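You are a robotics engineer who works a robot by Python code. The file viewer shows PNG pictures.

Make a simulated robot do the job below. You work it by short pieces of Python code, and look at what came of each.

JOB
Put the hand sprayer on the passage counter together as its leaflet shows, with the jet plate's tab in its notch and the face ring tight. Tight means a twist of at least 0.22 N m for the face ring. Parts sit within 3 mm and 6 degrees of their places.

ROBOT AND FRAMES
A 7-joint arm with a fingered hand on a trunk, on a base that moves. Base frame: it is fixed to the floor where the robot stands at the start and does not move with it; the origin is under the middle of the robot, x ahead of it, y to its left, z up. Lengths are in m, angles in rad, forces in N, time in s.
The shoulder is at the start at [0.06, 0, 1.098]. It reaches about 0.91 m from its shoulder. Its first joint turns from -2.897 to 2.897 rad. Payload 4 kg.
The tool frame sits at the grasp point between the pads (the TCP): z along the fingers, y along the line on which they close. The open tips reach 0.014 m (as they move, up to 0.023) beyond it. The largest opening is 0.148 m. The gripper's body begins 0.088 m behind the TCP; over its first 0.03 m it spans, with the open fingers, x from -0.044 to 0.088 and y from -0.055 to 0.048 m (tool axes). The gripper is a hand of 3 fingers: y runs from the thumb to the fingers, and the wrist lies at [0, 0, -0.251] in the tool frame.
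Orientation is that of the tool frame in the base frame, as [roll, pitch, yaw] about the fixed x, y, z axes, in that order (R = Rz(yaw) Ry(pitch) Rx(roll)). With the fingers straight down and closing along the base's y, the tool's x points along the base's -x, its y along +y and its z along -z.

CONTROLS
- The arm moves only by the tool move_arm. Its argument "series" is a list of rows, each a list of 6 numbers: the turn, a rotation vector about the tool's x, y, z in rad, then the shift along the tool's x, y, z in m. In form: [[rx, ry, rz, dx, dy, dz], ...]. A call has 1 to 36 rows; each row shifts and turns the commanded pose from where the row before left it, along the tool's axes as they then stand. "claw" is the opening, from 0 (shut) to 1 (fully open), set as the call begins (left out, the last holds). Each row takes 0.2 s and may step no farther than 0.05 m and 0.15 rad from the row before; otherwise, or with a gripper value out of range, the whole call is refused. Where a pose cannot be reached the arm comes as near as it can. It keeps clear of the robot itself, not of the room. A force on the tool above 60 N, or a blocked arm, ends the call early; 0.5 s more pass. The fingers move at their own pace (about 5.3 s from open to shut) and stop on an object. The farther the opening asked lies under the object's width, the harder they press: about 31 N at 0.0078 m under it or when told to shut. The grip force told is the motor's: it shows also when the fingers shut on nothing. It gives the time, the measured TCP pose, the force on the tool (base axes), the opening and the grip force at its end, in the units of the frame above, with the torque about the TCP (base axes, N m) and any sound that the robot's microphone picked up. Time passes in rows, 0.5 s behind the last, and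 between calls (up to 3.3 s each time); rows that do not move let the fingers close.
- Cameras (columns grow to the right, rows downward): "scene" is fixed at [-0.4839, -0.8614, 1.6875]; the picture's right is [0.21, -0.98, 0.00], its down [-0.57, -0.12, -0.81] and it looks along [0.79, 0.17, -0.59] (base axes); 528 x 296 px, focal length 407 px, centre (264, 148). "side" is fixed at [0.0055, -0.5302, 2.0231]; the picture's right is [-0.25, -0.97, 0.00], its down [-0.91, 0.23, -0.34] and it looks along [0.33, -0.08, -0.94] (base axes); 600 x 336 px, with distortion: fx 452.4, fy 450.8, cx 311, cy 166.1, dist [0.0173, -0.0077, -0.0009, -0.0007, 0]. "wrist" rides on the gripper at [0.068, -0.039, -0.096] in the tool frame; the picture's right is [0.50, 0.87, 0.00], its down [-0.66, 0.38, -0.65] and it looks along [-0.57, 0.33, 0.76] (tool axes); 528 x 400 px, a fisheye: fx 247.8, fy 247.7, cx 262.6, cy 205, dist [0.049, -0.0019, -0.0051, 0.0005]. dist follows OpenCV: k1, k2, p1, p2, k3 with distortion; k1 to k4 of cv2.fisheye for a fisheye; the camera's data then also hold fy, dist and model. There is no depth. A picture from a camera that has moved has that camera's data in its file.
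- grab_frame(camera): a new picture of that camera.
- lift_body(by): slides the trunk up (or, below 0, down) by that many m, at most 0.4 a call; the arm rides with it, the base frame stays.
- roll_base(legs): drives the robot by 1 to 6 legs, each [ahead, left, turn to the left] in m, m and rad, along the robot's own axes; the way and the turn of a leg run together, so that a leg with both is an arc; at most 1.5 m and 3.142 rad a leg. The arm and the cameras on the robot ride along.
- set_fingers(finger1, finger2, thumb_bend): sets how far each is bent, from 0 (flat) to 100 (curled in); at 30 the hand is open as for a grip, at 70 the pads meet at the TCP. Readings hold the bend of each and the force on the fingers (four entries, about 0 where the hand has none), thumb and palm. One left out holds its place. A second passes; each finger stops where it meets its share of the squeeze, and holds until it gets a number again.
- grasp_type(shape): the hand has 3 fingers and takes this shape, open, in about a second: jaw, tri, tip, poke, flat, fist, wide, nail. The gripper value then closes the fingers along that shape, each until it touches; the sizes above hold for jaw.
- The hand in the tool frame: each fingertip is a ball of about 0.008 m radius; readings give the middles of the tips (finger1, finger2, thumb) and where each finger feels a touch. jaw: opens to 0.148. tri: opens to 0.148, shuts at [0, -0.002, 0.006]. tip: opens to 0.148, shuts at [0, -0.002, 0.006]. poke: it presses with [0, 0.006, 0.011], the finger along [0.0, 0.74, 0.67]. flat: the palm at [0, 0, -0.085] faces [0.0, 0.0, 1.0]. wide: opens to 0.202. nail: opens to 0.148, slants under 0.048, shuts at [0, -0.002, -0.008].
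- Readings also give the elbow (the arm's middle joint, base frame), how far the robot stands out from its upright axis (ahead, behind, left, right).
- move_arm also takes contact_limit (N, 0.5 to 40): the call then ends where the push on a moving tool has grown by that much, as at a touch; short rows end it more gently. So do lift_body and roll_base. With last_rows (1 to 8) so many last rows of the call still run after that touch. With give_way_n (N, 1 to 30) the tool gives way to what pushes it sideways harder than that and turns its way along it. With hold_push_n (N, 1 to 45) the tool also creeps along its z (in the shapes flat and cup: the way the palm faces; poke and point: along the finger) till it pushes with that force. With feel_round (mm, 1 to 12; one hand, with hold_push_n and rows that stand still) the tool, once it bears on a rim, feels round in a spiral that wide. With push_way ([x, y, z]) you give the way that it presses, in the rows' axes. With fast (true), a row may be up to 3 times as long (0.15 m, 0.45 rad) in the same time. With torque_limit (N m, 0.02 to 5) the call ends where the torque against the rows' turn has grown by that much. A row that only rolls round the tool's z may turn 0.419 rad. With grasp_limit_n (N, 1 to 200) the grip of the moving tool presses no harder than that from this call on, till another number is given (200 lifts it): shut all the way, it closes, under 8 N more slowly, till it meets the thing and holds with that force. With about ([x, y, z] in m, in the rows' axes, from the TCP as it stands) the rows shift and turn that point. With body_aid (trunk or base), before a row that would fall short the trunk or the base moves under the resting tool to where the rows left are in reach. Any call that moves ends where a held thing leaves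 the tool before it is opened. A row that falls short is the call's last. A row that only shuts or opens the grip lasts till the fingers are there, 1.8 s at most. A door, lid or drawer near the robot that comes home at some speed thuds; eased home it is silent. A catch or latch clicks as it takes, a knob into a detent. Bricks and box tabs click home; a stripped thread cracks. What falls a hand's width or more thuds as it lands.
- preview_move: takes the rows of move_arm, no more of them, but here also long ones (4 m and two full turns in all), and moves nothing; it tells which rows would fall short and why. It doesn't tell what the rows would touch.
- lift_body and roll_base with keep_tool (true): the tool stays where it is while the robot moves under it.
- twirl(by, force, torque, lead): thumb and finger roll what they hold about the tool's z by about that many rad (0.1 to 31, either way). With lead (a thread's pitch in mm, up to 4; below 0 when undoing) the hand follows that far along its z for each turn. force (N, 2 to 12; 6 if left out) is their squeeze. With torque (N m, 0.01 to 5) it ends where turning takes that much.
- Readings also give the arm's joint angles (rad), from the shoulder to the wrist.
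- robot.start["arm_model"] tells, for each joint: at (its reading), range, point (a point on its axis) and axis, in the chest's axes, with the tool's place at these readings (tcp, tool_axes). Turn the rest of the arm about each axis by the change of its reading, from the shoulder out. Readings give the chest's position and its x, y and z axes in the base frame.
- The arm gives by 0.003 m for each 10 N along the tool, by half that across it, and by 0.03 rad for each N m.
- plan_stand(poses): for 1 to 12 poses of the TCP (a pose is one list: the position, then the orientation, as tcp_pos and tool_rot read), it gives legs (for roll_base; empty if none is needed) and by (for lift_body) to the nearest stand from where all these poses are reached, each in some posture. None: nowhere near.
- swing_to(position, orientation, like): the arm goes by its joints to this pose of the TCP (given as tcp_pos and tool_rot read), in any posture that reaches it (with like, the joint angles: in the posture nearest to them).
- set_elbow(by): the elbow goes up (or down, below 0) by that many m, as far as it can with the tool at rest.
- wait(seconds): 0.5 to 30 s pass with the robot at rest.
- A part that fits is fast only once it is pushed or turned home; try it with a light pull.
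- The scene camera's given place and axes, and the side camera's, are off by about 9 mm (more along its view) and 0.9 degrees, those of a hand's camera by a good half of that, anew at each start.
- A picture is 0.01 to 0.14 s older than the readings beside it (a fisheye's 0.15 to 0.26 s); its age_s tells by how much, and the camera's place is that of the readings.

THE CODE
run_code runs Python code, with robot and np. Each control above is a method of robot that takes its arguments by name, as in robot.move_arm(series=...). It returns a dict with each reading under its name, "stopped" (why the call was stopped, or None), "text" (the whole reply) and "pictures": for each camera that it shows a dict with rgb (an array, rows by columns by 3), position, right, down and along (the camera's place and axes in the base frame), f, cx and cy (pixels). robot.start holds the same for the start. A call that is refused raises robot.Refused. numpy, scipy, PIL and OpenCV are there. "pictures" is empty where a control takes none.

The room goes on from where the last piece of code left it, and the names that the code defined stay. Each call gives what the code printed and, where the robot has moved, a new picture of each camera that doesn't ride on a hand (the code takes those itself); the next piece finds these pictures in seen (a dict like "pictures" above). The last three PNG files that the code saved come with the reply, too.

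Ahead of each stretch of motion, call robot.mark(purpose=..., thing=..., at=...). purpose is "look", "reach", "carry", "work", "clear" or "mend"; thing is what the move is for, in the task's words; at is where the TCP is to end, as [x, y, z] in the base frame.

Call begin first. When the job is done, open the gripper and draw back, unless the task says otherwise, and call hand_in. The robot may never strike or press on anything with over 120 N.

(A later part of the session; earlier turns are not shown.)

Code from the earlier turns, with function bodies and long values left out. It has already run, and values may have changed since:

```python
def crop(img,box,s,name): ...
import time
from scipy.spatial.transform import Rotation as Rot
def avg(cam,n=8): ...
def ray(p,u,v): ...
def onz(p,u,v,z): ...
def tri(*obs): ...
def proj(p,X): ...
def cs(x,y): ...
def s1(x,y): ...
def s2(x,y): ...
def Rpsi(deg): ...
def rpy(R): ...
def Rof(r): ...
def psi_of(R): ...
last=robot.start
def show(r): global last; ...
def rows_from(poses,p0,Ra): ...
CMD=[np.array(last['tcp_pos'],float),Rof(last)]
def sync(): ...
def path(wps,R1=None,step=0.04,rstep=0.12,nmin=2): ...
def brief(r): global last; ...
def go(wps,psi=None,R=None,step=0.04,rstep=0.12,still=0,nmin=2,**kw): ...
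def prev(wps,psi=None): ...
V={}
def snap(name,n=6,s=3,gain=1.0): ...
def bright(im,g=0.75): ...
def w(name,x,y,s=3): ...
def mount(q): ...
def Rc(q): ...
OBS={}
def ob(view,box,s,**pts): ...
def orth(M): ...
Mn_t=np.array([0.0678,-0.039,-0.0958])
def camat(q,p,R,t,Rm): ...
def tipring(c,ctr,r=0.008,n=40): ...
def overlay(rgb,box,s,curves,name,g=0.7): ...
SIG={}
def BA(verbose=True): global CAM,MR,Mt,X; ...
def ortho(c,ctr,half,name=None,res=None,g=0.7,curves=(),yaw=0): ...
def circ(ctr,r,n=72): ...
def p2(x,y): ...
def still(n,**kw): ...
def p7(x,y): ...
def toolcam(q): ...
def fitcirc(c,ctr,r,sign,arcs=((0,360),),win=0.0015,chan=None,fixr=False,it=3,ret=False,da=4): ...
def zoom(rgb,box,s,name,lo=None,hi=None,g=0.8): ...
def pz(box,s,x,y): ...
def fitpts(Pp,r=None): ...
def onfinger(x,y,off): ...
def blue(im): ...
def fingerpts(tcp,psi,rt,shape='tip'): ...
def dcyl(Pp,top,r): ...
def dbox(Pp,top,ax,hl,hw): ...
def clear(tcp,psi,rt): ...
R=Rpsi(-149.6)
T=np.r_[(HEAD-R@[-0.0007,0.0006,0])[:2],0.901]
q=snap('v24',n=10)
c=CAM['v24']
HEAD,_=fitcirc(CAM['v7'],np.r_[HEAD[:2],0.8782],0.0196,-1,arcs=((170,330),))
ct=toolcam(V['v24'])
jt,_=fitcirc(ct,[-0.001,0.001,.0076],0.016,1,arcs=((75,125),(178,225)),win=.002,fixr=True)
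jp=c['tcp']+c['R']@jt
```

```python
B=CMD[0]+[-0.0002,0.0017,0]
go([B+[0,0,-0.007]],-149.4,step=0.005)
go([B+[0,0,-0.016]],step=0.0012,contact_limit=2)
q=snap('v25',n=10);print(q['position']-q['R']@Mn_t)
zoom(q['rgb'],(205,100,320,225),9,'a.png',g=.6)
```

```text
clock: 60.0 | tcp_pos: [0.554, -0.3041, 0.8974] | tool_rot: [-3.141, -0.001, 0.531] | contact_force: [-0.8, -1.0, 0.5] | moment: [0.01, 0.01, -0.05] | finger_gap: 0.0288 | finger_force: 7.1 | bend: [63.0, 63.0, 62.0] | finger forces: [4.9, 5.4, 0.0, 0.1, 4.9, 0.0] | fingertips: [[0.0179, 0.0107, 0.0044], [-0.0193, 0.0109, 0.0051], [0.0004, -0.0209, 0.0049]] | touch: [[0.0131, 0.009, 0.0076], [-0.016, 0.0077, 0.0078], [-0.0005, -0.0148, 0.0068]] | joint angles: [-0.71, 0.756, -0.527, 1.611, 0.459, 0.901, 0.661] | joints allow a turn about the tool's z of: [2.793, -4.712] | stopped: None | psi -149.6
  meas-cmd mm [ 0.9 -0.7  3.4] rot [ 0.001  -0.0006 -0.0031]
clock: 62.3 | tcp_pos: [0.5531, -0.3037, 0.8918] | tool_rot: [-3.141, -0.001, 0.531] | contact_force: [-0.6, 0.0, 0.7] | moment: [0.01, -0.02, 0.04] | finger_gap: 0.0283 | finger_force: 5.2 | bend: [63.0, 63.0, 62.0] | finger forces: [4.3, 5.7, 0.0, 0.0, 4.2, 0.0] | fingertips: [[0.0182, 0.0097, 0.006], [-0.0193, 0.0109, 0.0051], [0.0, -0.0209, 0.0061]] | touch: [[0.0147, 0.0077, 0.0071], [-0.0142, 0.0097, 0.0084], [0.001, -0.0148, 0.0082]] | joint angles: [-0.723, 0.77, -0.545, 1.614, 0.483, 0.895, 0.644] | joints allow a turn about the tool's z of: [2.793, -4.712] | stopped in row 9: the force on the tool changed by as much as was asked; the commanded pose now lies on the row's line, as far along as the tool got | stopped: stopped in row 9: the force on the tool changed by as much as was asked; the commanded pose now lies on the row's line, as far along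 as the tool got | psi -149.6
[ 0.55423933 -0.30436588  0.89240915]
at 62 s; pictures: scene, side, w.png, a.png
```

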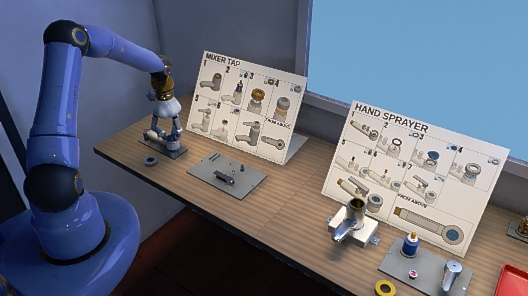

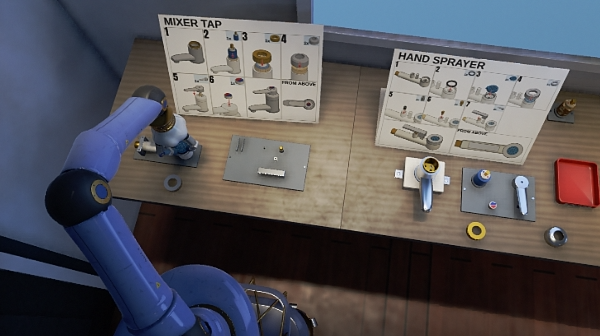

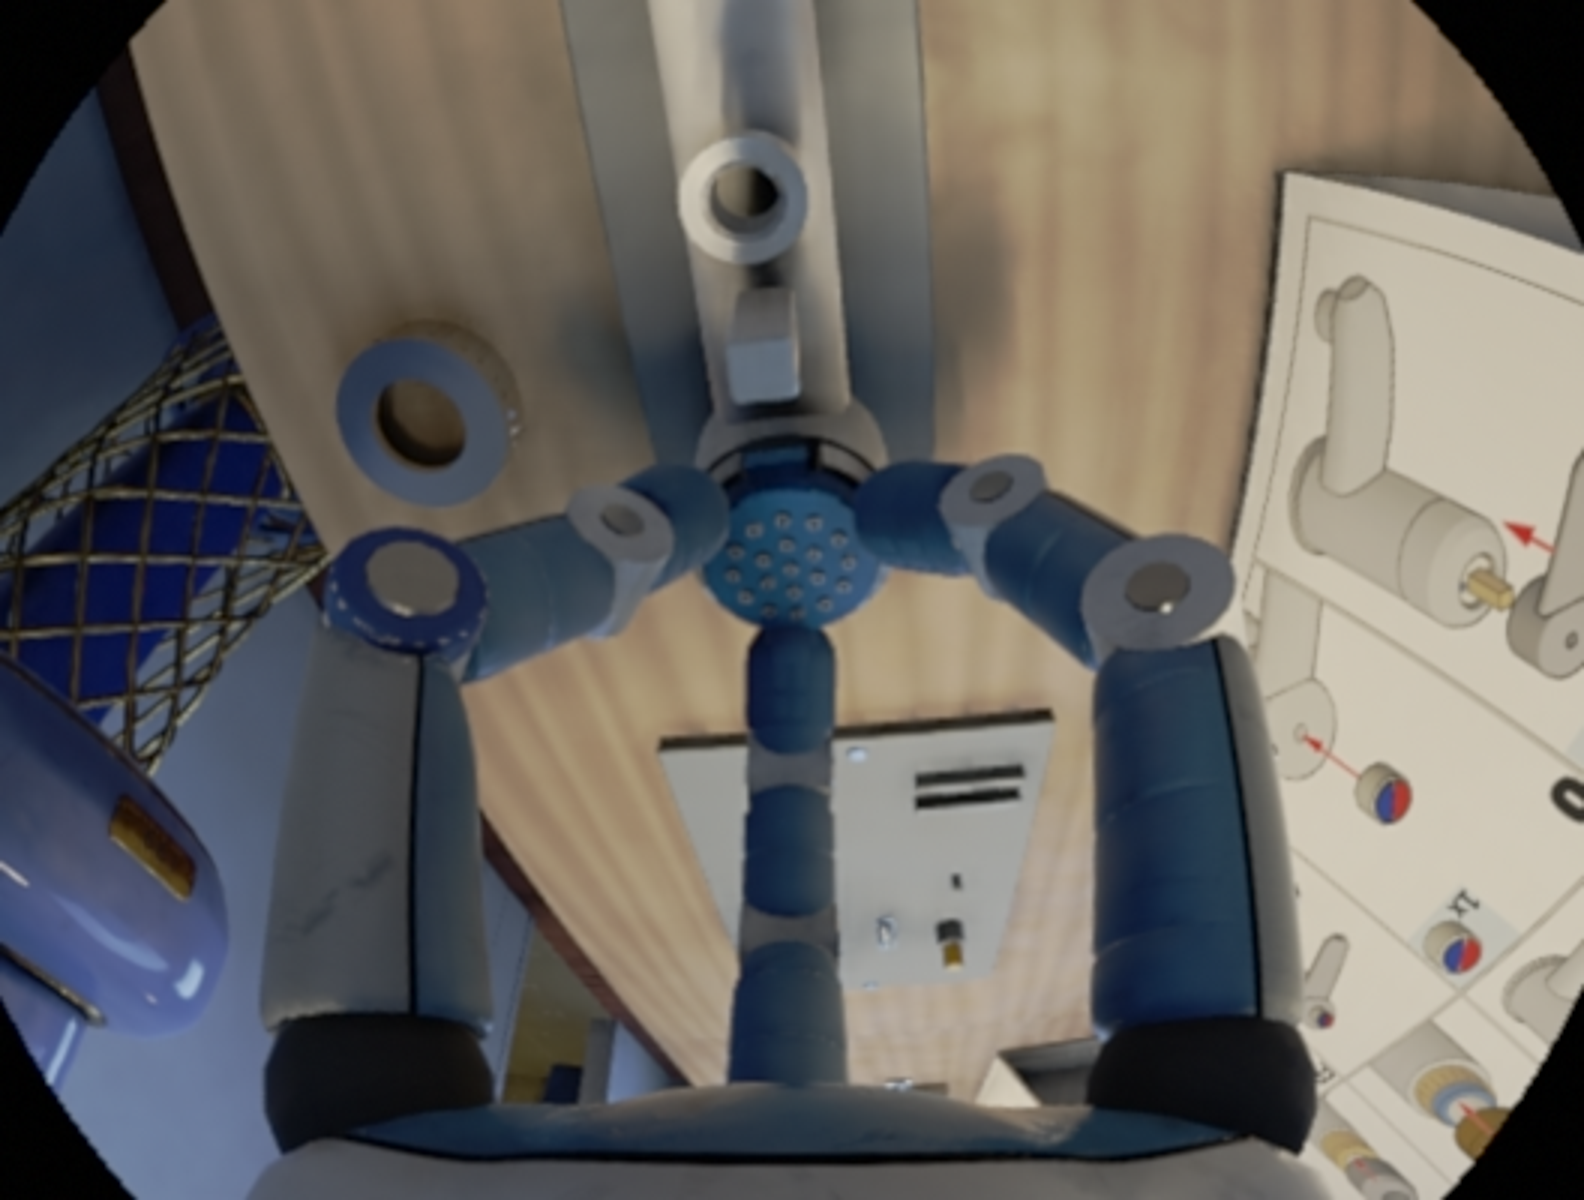

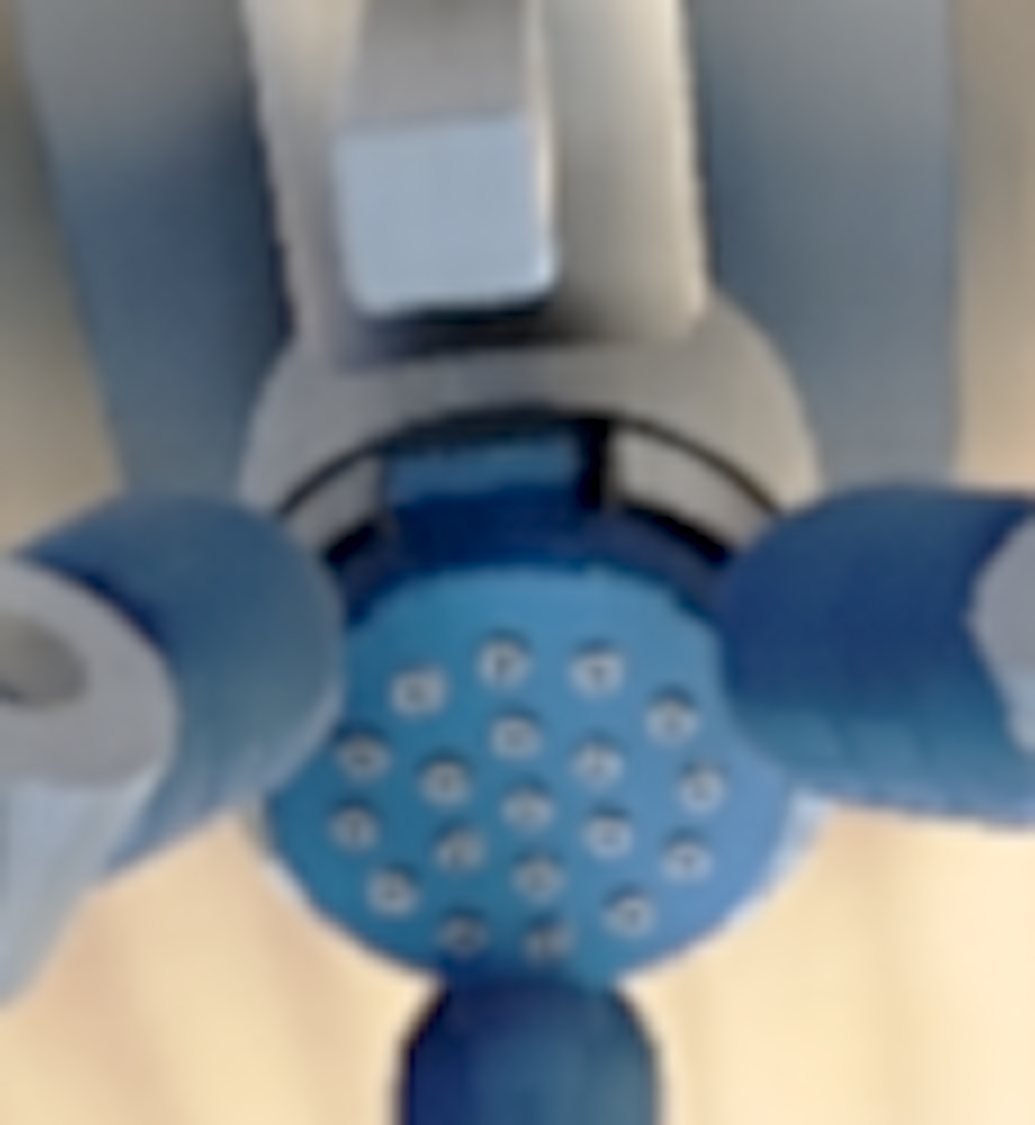

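```python
ob('v25',(0,0),3,mat_fl=(657,749),mat_bl=(1056,718),scr_l=(856,754),plunger=(953,966),bore=(742,199),ring=(421,423),mat_br=(990,979))
ob('v25',(205,100),9,post=(445,212),nto1=(381,513),nto2=(620,494))
for k in ['nto1','nto2']: SIG[('v25',k)]=0.7
BA(False);c=CAM['v25'];print(c['tcp'],psi_of(c['R']),c['R'][:,2])
ct=toolcam(V['v25']);jt,_=fitcirc(ct,[-0.001,0.001,.0082],0.016,-1,arcs=((75,125),(178,225)),win=.002,fixr=True,chan=blue)
jp=c['tcp']+c['R']@jt;print(jp,(HEAD-jp)*1e3)
overlay(c['rgb']*1.3,(222,130,304,215),13,[proj(c,circ(HEAD,.0196)),proj(c,circ(HEAD,.0166)),proj(ct,circ(jt,.016)),proj(ct,circ(jt+[0,0,.008],.016))],'a.png',.55)
zoom(c['rgb'],(235,135,285,175),22,'b.png',hi=100,g=.6)
```

```text
cost 211.78641734326936 506 mount [ 0.4 -0.4 -3.8  7.2  1.1 -7.2] sd [0.3 0.3 0.8 0.8 0.8 1.2]
  res v3 pl_br [-0.2  1. ]
  res v8 mat_fr [1.4 0.1]
  res v11 mat_br [-1.  -0.7]
  res v12 pl_fr [ 1.4 -0. ]
  res v15 mat_br [-1.1  0.1]
  res v24 nto2 [-0.4 -1. ]
  res v25 nto1 [-1.4  0.1]
[ 0.55368294 -0.30425547  0.89167403] -149.6308890874514 [ 0.00122668  0.00290519 -0.99999503]
  circle [-1.03  1.    8.2 ] dia 32.00 med res 0.12 25 / 25
[ 0.55330934 -0.30561832  0.88346957] [-0.30433435 -0.36684311 -5.26957127]
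at 62 s; pictures: a.png, b.png
```

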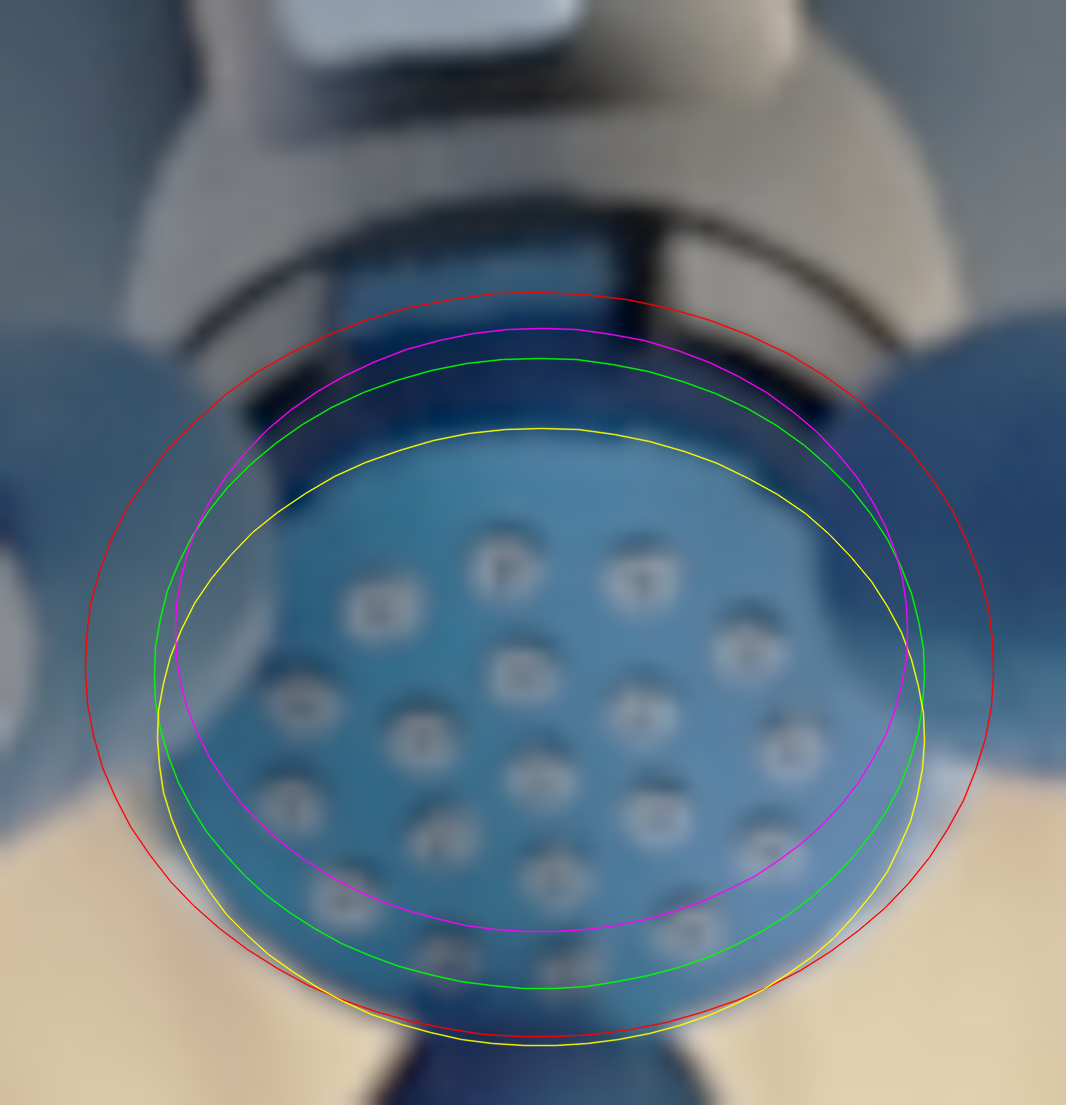

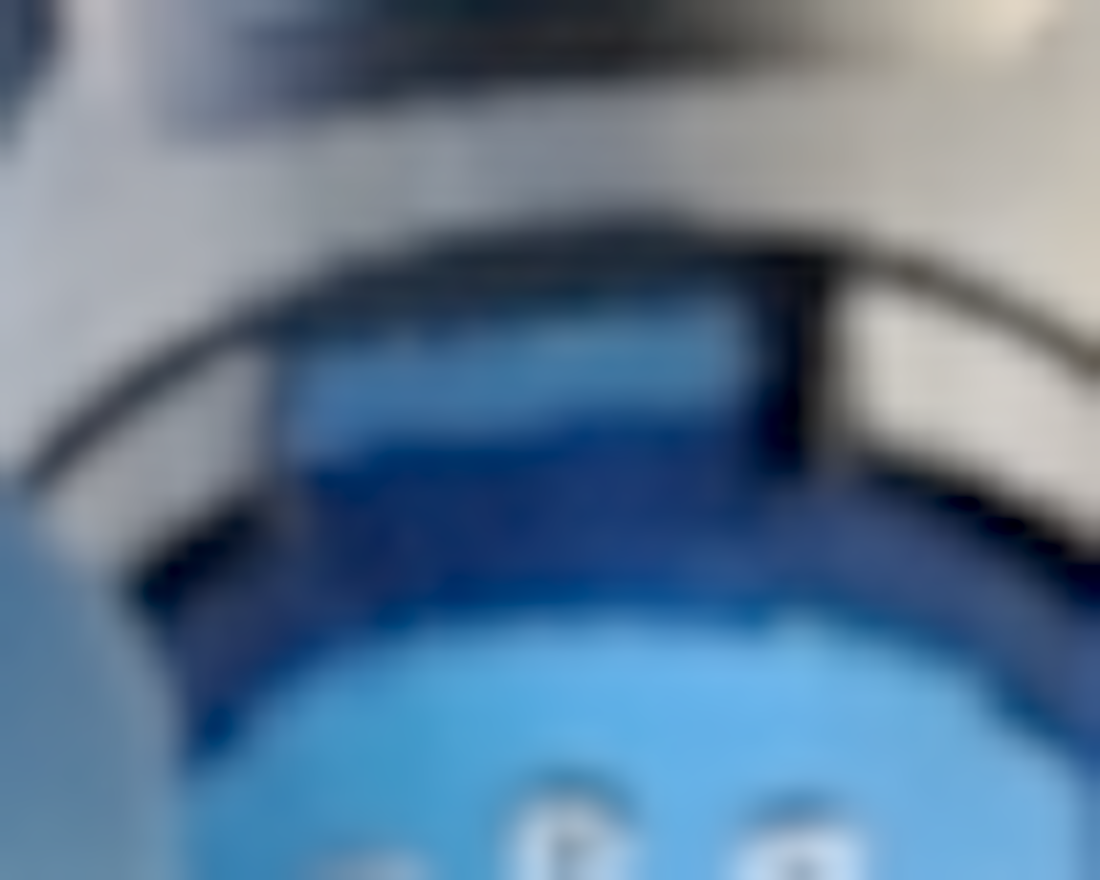

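```python
CMD[0]=c['tcp'].copy();CMD[1]=c['R'].copy()
robot.mark(purpose='work',thing='jet plate',at=[0.5537,-0.3043,0.8912])
go([CMD[0]+[-0.0001,-0.0002,-0.0004]],R=Rot.from_euler('z',-2.5,degrees=True).as_matrix()@CMD[1])
robot.mark(purpose='clear',thing='jet plate',at=[0.549,-0.304,0.92])
still(2,claw=0.057/0.1482)
go([CMD[0]+[0,0,0.014],CMD[0]+[-0.004,0.0,0.03]],step=0.015)
q=snap('v26',n=8)
zoom(q['rgb'],(205,85,320,200),10,'a.png',g=.7)
```

```text
clock: 63.1 | tcp_pos: [0.5519, -0.303, 0.8914] | tool_rot: [3.141, 0.001, 0.485] | contact_force: [0.6, 0.0, 0.3] | moment: [-0.01, 0.0, -0.02] | finger_gap: 0.0283 | finger_force: 6.6 | bend: [63.0, 63.0, 62.0] | finger forces: [4.4, 5.4, 0.1, 0.1, 4.0, 0.0] | fingertips: [[0.0182, 0.0097, 0.006], [-0.0193, 0.0109, 0.0051], [0.0, -0.0209, 0.0061]] | touch: [[0.0148, 0.0084, 0.0082], [-0.0145, 0.0094, 0.0081], [0.0003, -0.0147, 0.0084]] | joint angles: [-0.73, 0.771, -0.555, 1.616, 0.49, 0.895, 0.684] | joints allow a turn about the tool's z of: [2.618, -4.712] | stopped: None | psi -152.2
  meas-cmd mm [-1.7  1.5  0.1] rot [-0.0038  0.002  -0.0014]
clock: 64.6 | tcp_pos: [0.5519, -0.303, 0.8912] | tool_rot: [-3.141, -0.001, 0.485] | contact_force: [0.2, 0.3, 0.1] | mean force: [0.06, 0.16, 0.3] | moment: [-0.02, 0.0, 0.03] | finger_gap: 0.0576 | finger_force: 0.0 | bend: [55.0, 55.0, 54.0] | finger forces: [0.1, 0.1, 0.1, 0.0, 0.1, 0.0] | fingertips: [[0.0315, 0.0183, 0.0052], [-0.0313, 0.0175, 0.0056], [0.0, -0.0355, 0.0062]] | joint angles: [-0.73, 0.771, -0.553, 1.616, 0.492, 0.895, 0.684] | joints allow a turn about the tool's z of: [2.618, -4.712] | stopped: None | psi -152.2
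clock: 65.7 | tcp_pos: [0.5483, -0.3053, 0.9206] | tool_rot: [-3.141, -0.001, 0.485] | contact_force: [0.3, -1.0, 0.0] | moment: [-0.03, 0.06, 0.03] | finger_gap: 0.0576 | finger_force: 0.1 | bend: [55.0, 55.0, 54.0] | finger forces: [0.0, 0.0, 0.1, 0.0, 0.1, 0.0] | fingertips: [[0.0322, 0.0177, 0.0059], [-0.0313, 0.0175, 0.0056], [0.0, -0.0355, 0.0062]] | joint angles: [-0.745, 0.716, -0.576, 1.616, 0.459, 0.946, 0.703] | joints allow a turn about the tool's z of: [2.618, -4.712] | stopped: None | psi -152.2
  meas-cmd mm [-1.3 -0.8 -0.7] rot [-0.0019  0.0007 -0.0014]
at 66 s; pictures: scene, side, w.png, a.png
```

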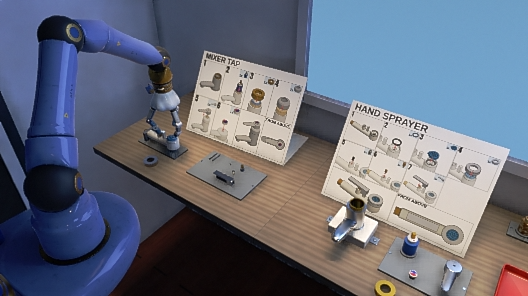

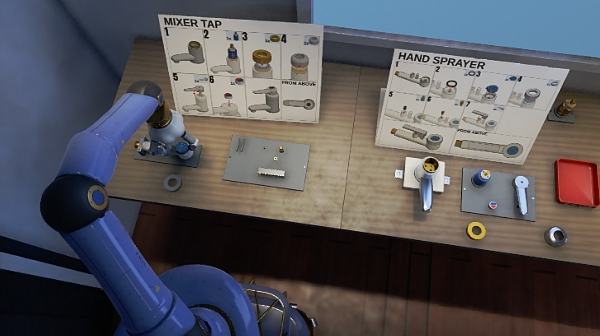

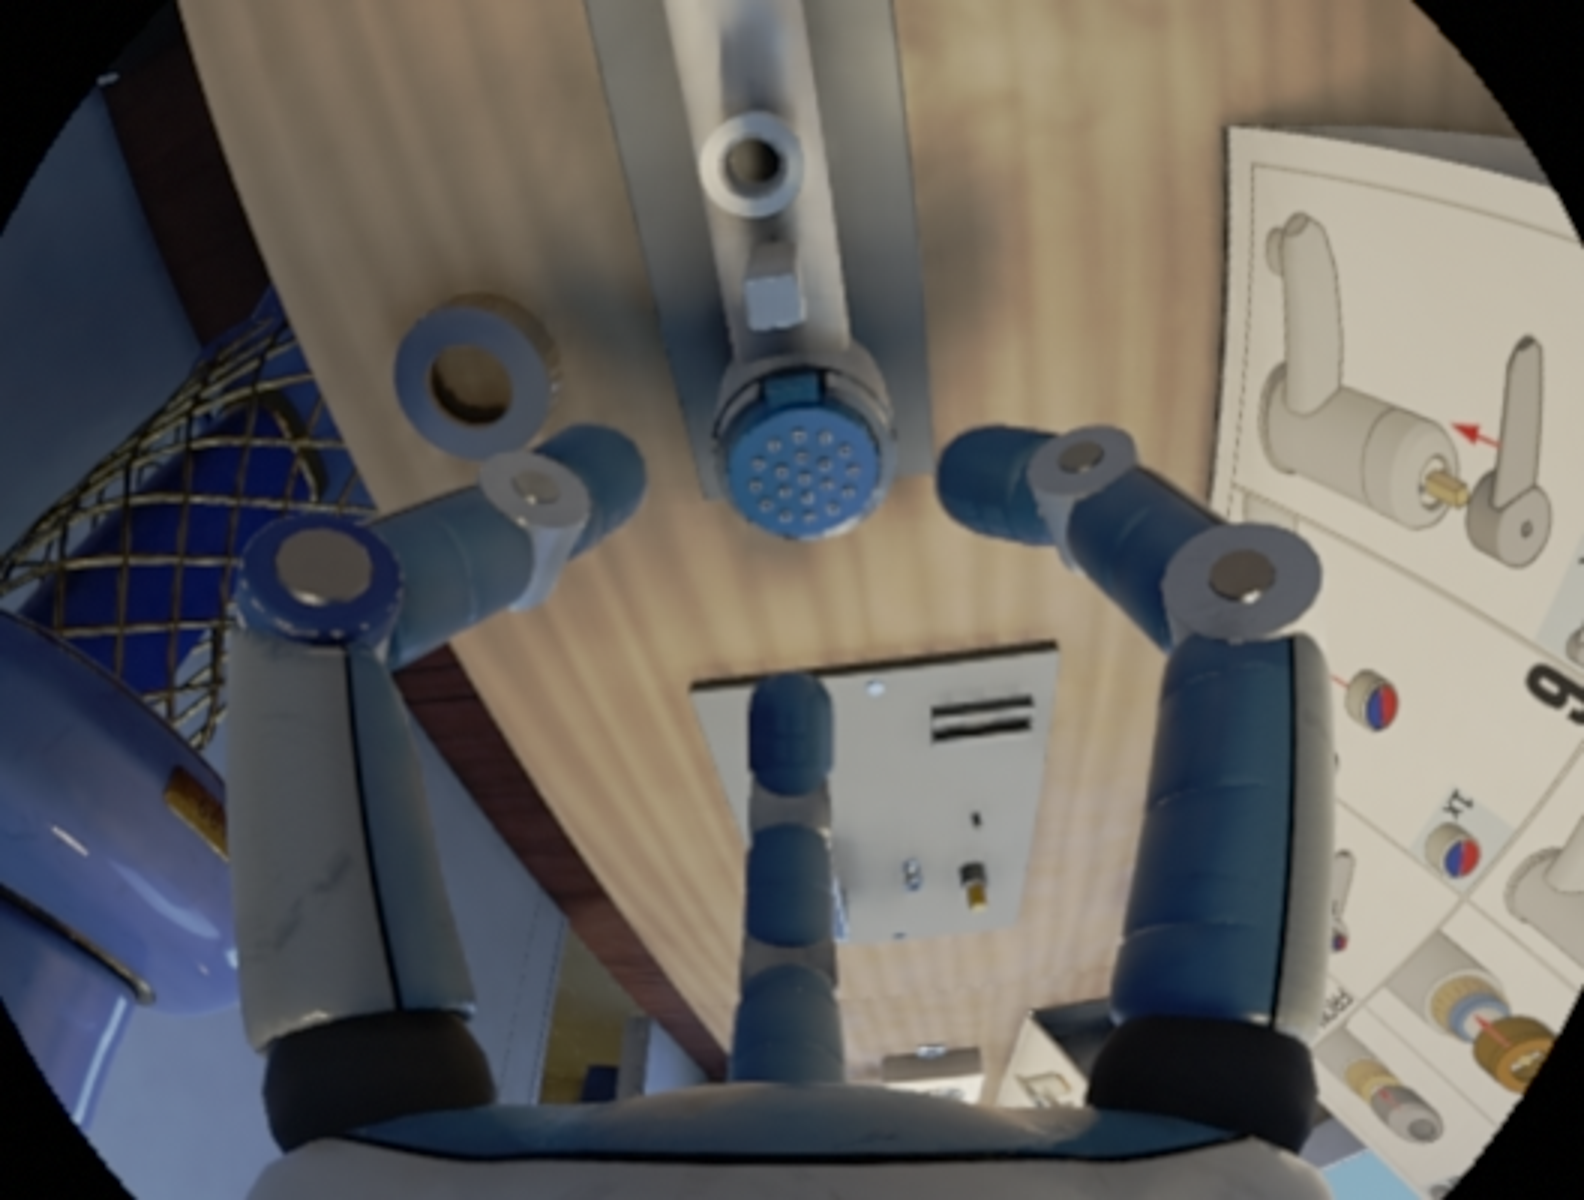

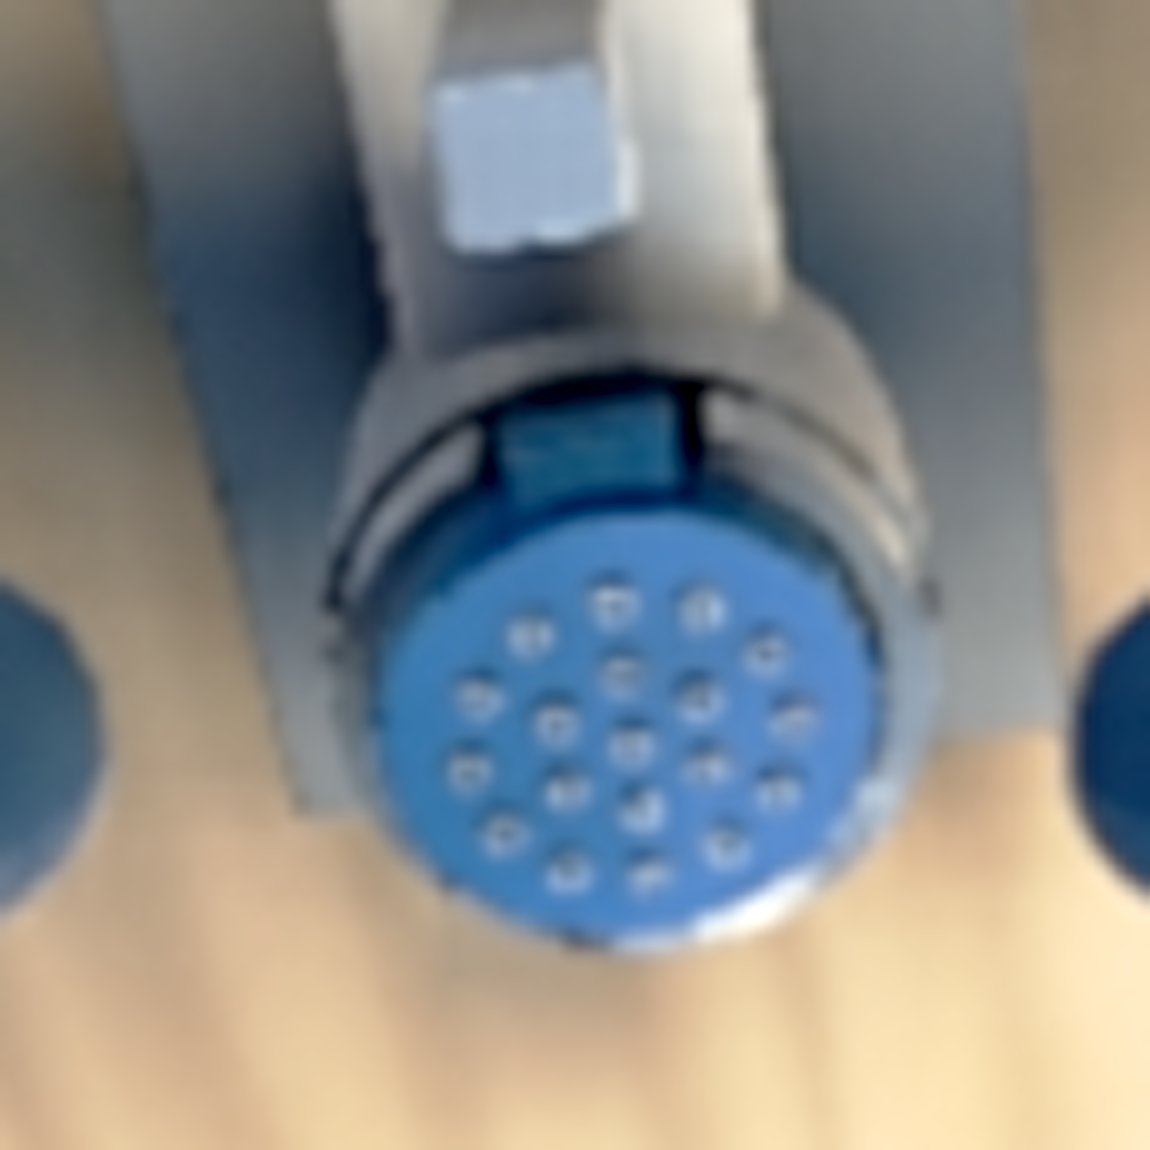

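```python
ob('v26',(0,0),3,mat_fl=(689,690),mat_bl=(1061,646),scr_l=(876,689),plunger=(978,906),bore=(751,165),ring=(472,385),mat_br=(1017,926))
ob('v26',(205,85),10,post=(533,158),pl_fr=(298,822))
BA(False);c=CAM['v26'];print(c['tcp'],X['ring'])
for z in [0.880,0.881,0.882,0.883]: fitcirc(c,np.r_[HEAD[:2],z],0.0158,-1,chan=blue,win=.002)
for v in ['v7','v8','v11','v24']:
    fitcirc(CAM[v],X['ring'],0.023,-1,chan=blue,win=.002);fitcirc(CAM[v],X['ring'],0.0125,1,chan=blue,win=.002)
zoom(V['v9']['rgb'],(90,88,175,173),12,'a.png',g=.7)
c=CAM['v19'];overlay(c['rgb'],(35,275,95,325),16,[proj(c,circ(X['ring'],.0235)),proj(c,circ(X['ring']-[0,0,.011],.0235))],'b.png')
```

```text
cost 225.506656528267 530 mount [ 0.4 -0.5 -3.9  7.3  1.2 -7.4] sd [0.3 0.3 0.8 0.8 0.8 1.2]
  res v3 pl_br [-0.2  1. ]
  res v8 mat_fr [1.3 0.2]
  res v11 mat_br [-1.  -0.7]
  res v12 pl_fr [1.5 0. ]
  res v15 mat_br [-1.1  0.1]
  res v24 nto2 [-0.4 -1. ]
  res v25 nto1 [-1.4  0.1]
  res v26 mat_bl [-0.3  0.9]
[ 0.54999416 -0.30462499  0.9198885 ] [ 0.47643747 -0.25411243  0.83269617]
  circle [ 551.97 -307.06  880.  ] dia 32.25 med res 0.25 87 / 90
  circle [ 552.28 -306.61  881.  ] dia 32.07 med res 0.25 87 / 90
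  circle [ 552.56 -306.1   882.  ] dia 31.82 med res 0.26 87 / 90
  circle [ 552.84 -305.62  883.  ] dia 31.59 med res 0.26 87 / 90
  circle [ 475.48 -254.23  832.7 ] dia 47.29 med res 0.07 90 / 90
  circle [ 475.23 -254.21  832.7 ] dia 26.49 med res 0.08 90 / 90
  circle [ 475.25 -254.83  832.7 ] dia 47.30 med res 0.06 89 / 90
  circle [ 475.09 -254.78  832.7 ] dia 26.30 med res 0.07 90 / 90
  circle [ 475.03 -254.55  832.7 ] dia 47.40 med res 0.07 90 / 90
  circle [ 474.8  -254.44  832.7 ] dia 26.50 med res 0.07 90 / 90
  circle [ 475.09 -254.54  832.7 ] dia 47.22 med res 0.07 90 / 90
  circle [ 474.89 -254.38  832.7 ] dia 26.25 med res 0.07 90 / 90
at 66 s; pictures: a.png, b.png
```

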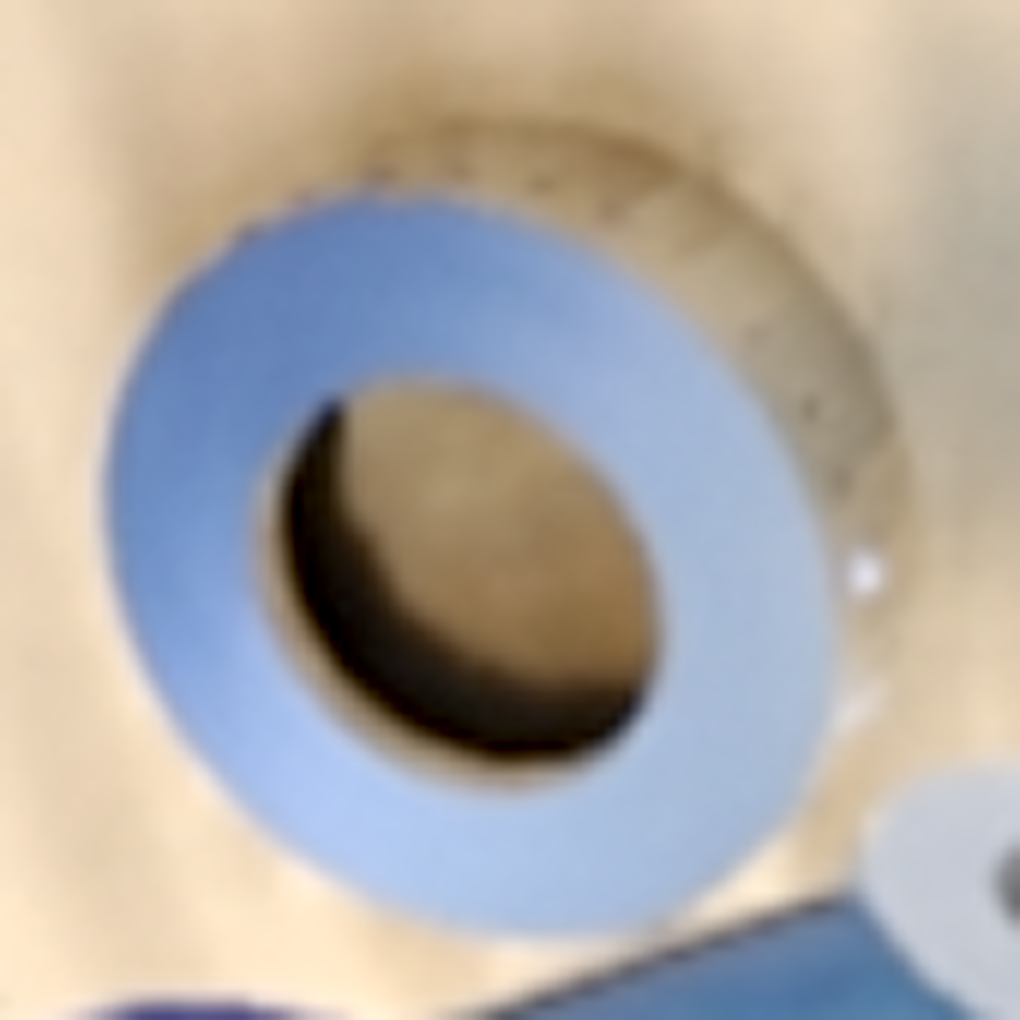

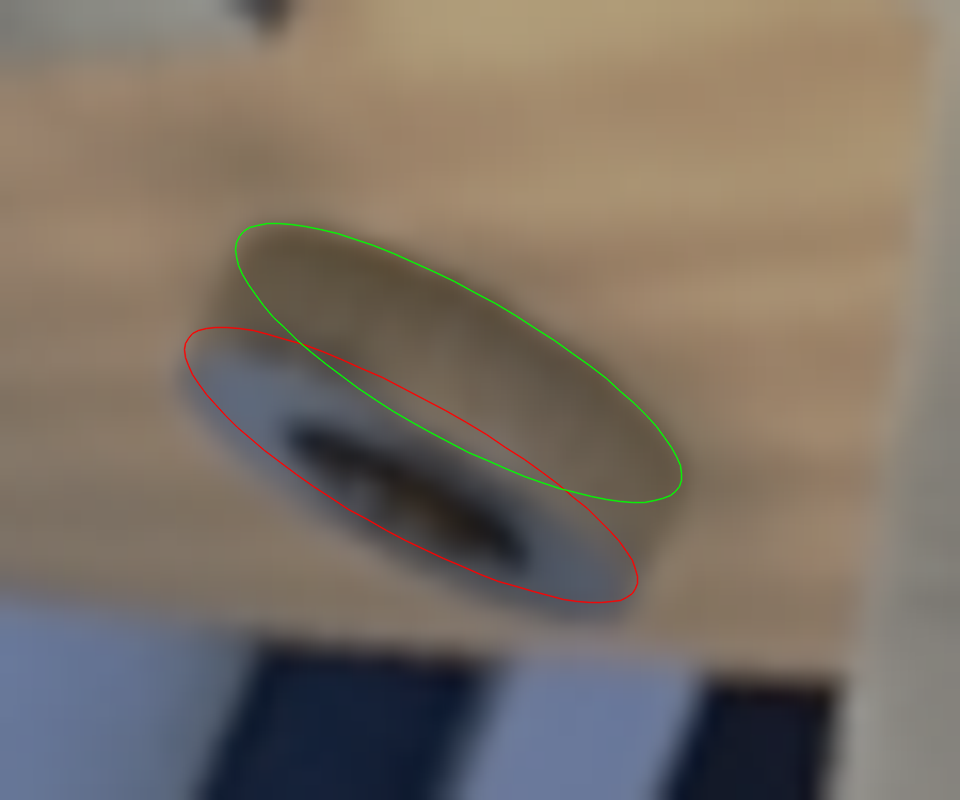

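```python
for k in [k for k in OBS if k[1]=='ring']: del OBS[k]
c=CAM['v26'];CMD[0]=c['tcp'].copy();CMD[1]=c['R'].copy()
robot.mark(purpose='reach',thing='face ring',at=[0.4765,-0.2542,0.839])
go([[0.505,-0.274,0.917],[0.479,-0.256,0.89],[0.4765,-0.2542,0.857]],-111,step=0.03)
q=snap('v27')
c=toolcam(q);rc,_=fitcirc(c,[0,0,last['tcp_pos'][2]-0.835],0.013,1,chan=blue,win=.003)
```

```text
clock: 67.7 | tcp_pos: [0.4762, -0.2538, 0.8587] | tool_rot: [-3.14, -0.003, 1.205] | contact_force: [0.3, 0.0, -0.6] | moment: [0.02, 0.02, 0.0] | finger_gap: 0.0576 | finger_force: 0.1 | bend: [55.0, 55.0, 54.0] | finger forces: [0.1, 0.0, 0.0, 0.0, 0.0, 0.0] | fingertips: [[0.0322, 0.0177, 0.0059], [-0.0313, 0.0175, 0.0056], [0.0, -0.0355, 0.0062]] | joint angles: [-0.733, 0.63, -0.346, 1.948, 0.356, 0.623, 0.133] | joints allow a turn about the tool's z of: [3.491, -4.363] | stopped: None | psi -111.0
  meas-cmd mm [-0.3  0.4  1.7] rot [0.0034 0.0004 0.0007]
  circle [ 0.42 -0.47 23.7 ] dia 24.79 med res 0.24 90 / 90
at 68 s; pictures: scene, side, w.png
```

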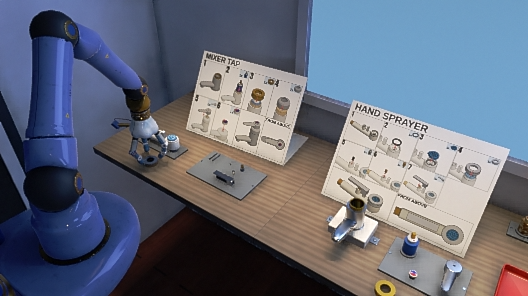

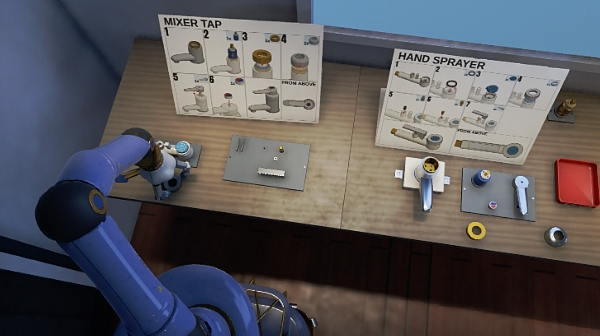

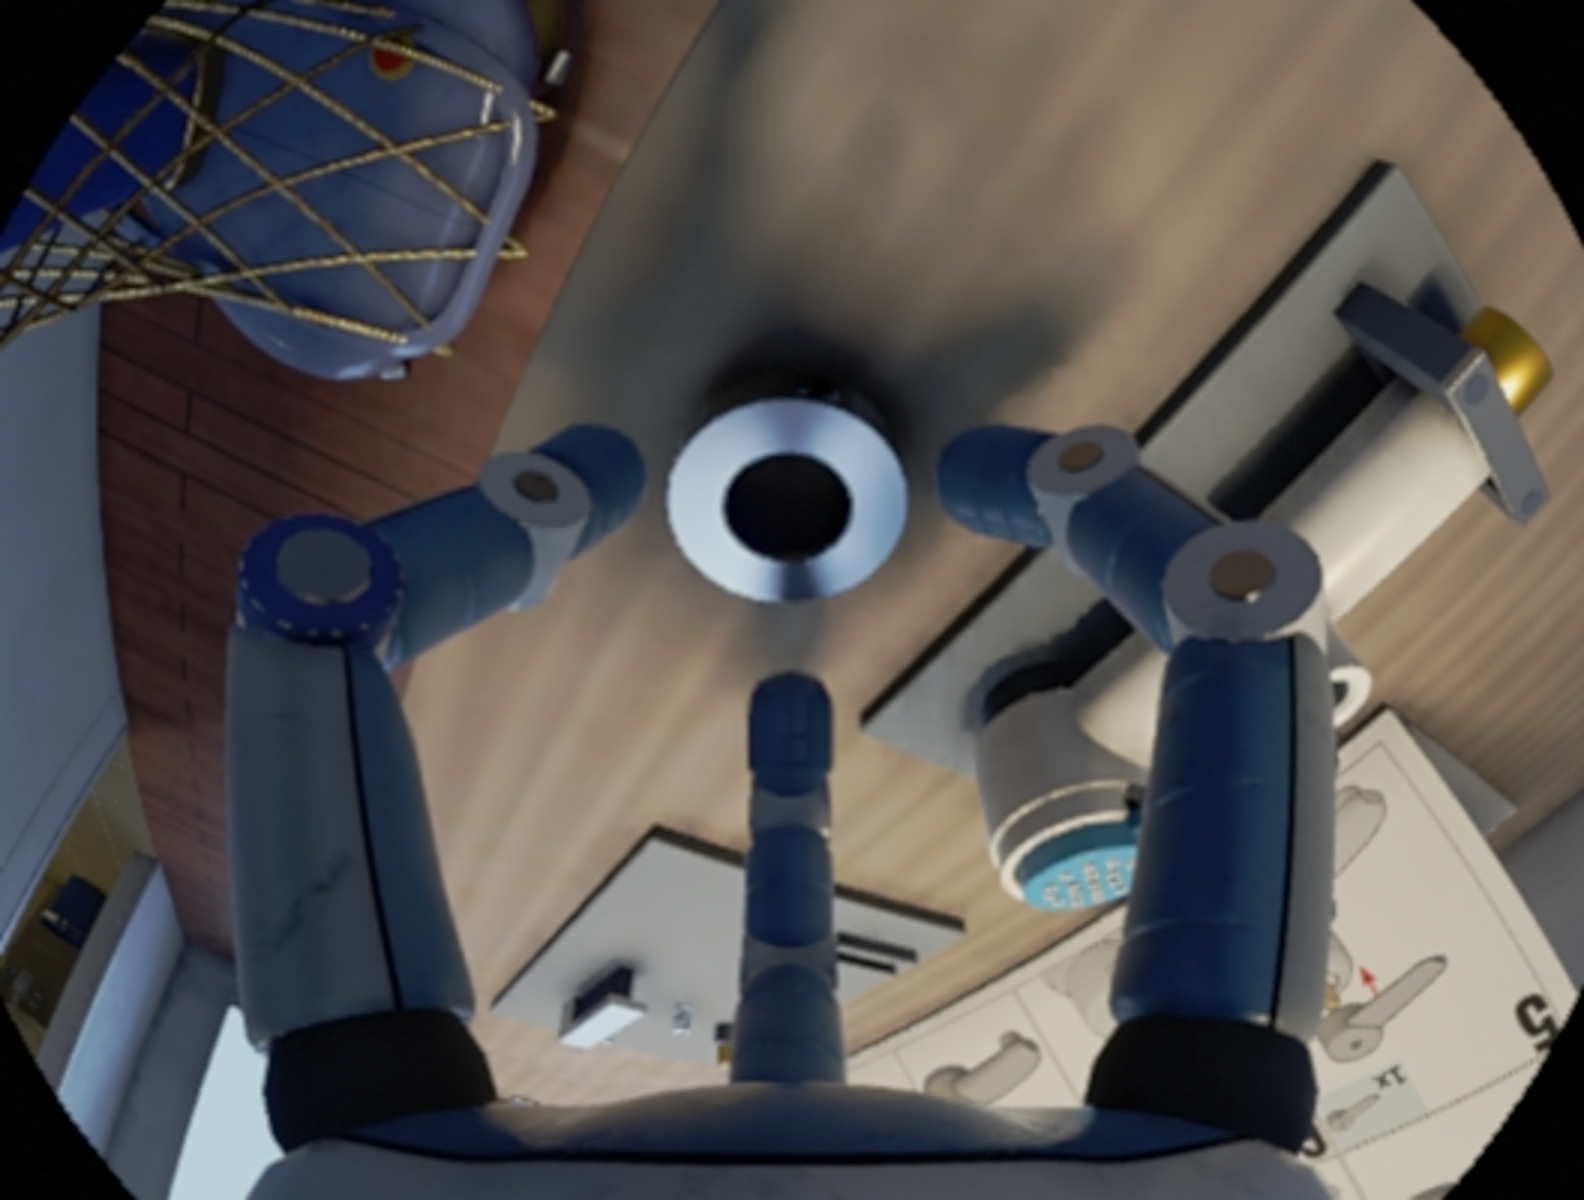

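```python
ob('v27',(0,0),3,mat_fl=(656,836),mat_bl=(966,933),mat_fr=(492,1011),pl_fr=(864,732),pl_fl=(1394,166))
BA(False);c=CAM['v27'];print(c['tcp'])
rc,_=fitcirc(c,[0.4765,-0.2542,0.835],0.023,-1,win=.002)
for z in [0.881,0.882]: fitcirc(c,np.r_[HEAD[:2],z],0.016,-1,arcs=((150,230),),win=.002,fixr=True)
T=CMD[0]+np.r_[rc[:2],0.8385]-c['tcp']
r=go([T],step=0.005,contact_limit=2.5)
q=snap('v28',n=3)
c=toolcam(q);rt_,rr=fitcirc(c,[0,0,last['tcp_pos'][2]-0.835],0.013,1,win=.003)
if np.hypot(*rt_[:2])<0.003 and last['tcp_pos'][2]<0.841:
    still(5,claw=0,grasp_limit_n=9)
q=snap('v29')
```

```text
cost 236.05435945511317 527 mount [ 0.5 -0.4 -4.   7.2  1.2 -6.9] sd [0.3 0.3 0.8 0.8 0.8 1.2]
  res v3 pl_br [-0.2  0.9]
  res v8 mat_fr [1.4 0.2]
  res v11 mat_br [-1.  -0.6]
  res v12 pl_fr [1.3 0. ]
  res v15 mat_br [-1.1  0.1]
  res v24 nto2 [-0.4 -1. ]
  res v25 nto1 [-1.4  0.1]
  res v26 mat_bl [-0.3  0.9]
[ 0.47557913 -0.2538453   0.85905791]
  circle [ 475.13 -253.47  835.  ] dia 47.05 med res 0.07 86 / 90
  circle [ 554.15 -308.28  881.  ] dia 32.00 med res 0.54 18 / 20
  circle [ 552.9 -308.4  882. ] dia 32.00 med res 0.22 15 / 20
clock: 69.1 | tcp_pos: [0.4751, -0.2517, 0.8365] | tool_rot: [-3.14, -0.003, 1.203] | contact_force: [-0.2, -0.1, -0.1] | moment: [-0.01, 0.02, 0.02] | finger_gap: 0.0576 | finger_force: 0.1 | bend: [55.0, 55.0, 54.0] | finger forces: [0.1, 0.0, 0.0, 0.0, 0.0, 0.0] | fingertips: [[0.0322, 0.0177, 0.0059], [-0.0313, 0.0175, 0.0056], [0.0, -0.0355, 0.0062]] | joint angles: [-0.712, 0.674, -0.319, 1.95, 0.377, 0.576, 0.117] | joints allow a turn about the tool's z of: [3.491, -4.363] | stopped: None | psi -111.1
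  meas-cmd mm [-1.   2.1  0.1] rot [ 0.0034  0.0004 -0.0013]
  circle [ 1.48 -0.02  1.5 ] dia 25.11 med res 0.05 90 / 90
clock: 71.1 | tcp_pos: [0.4751, -0.2518, 0.8365] | tool_rot: [-3.14, -0.003, 1.203] | contact_force: [0.4, 0.1, 0.1] | mean force: [-0.04, -0.16, 0.04] | moment: [-0.02, -0.02, -0.03] | finger_gap: 0.0434 | finger_force: 8.9 | bend: [59.0, 59.0, 58.0] | finger forces: [7.5, 6.8, 0.0, 0.1, 7.4, 0.0] | fingertips: [[0.0246, 0.0136, 0.0055], [-0.0246, 0.015, 0.0057], [-0.0004, -0.0294, 0.0062]] | touch: [[0.0199, 0.0111, 0.0063], [-0.0199, 0.0127, 0.0044], [0.0007, -0.0236, 0.0055]] | joint angles: [-0.712, 0.674, -0.319, 1.951, 0.377, 0.576, 0.117] | joints allow a turn about the tool's z of: [3.491, -4.363] | stopped: None | psi -111.1
at 71 s; pictures: scene, side, w.png
```

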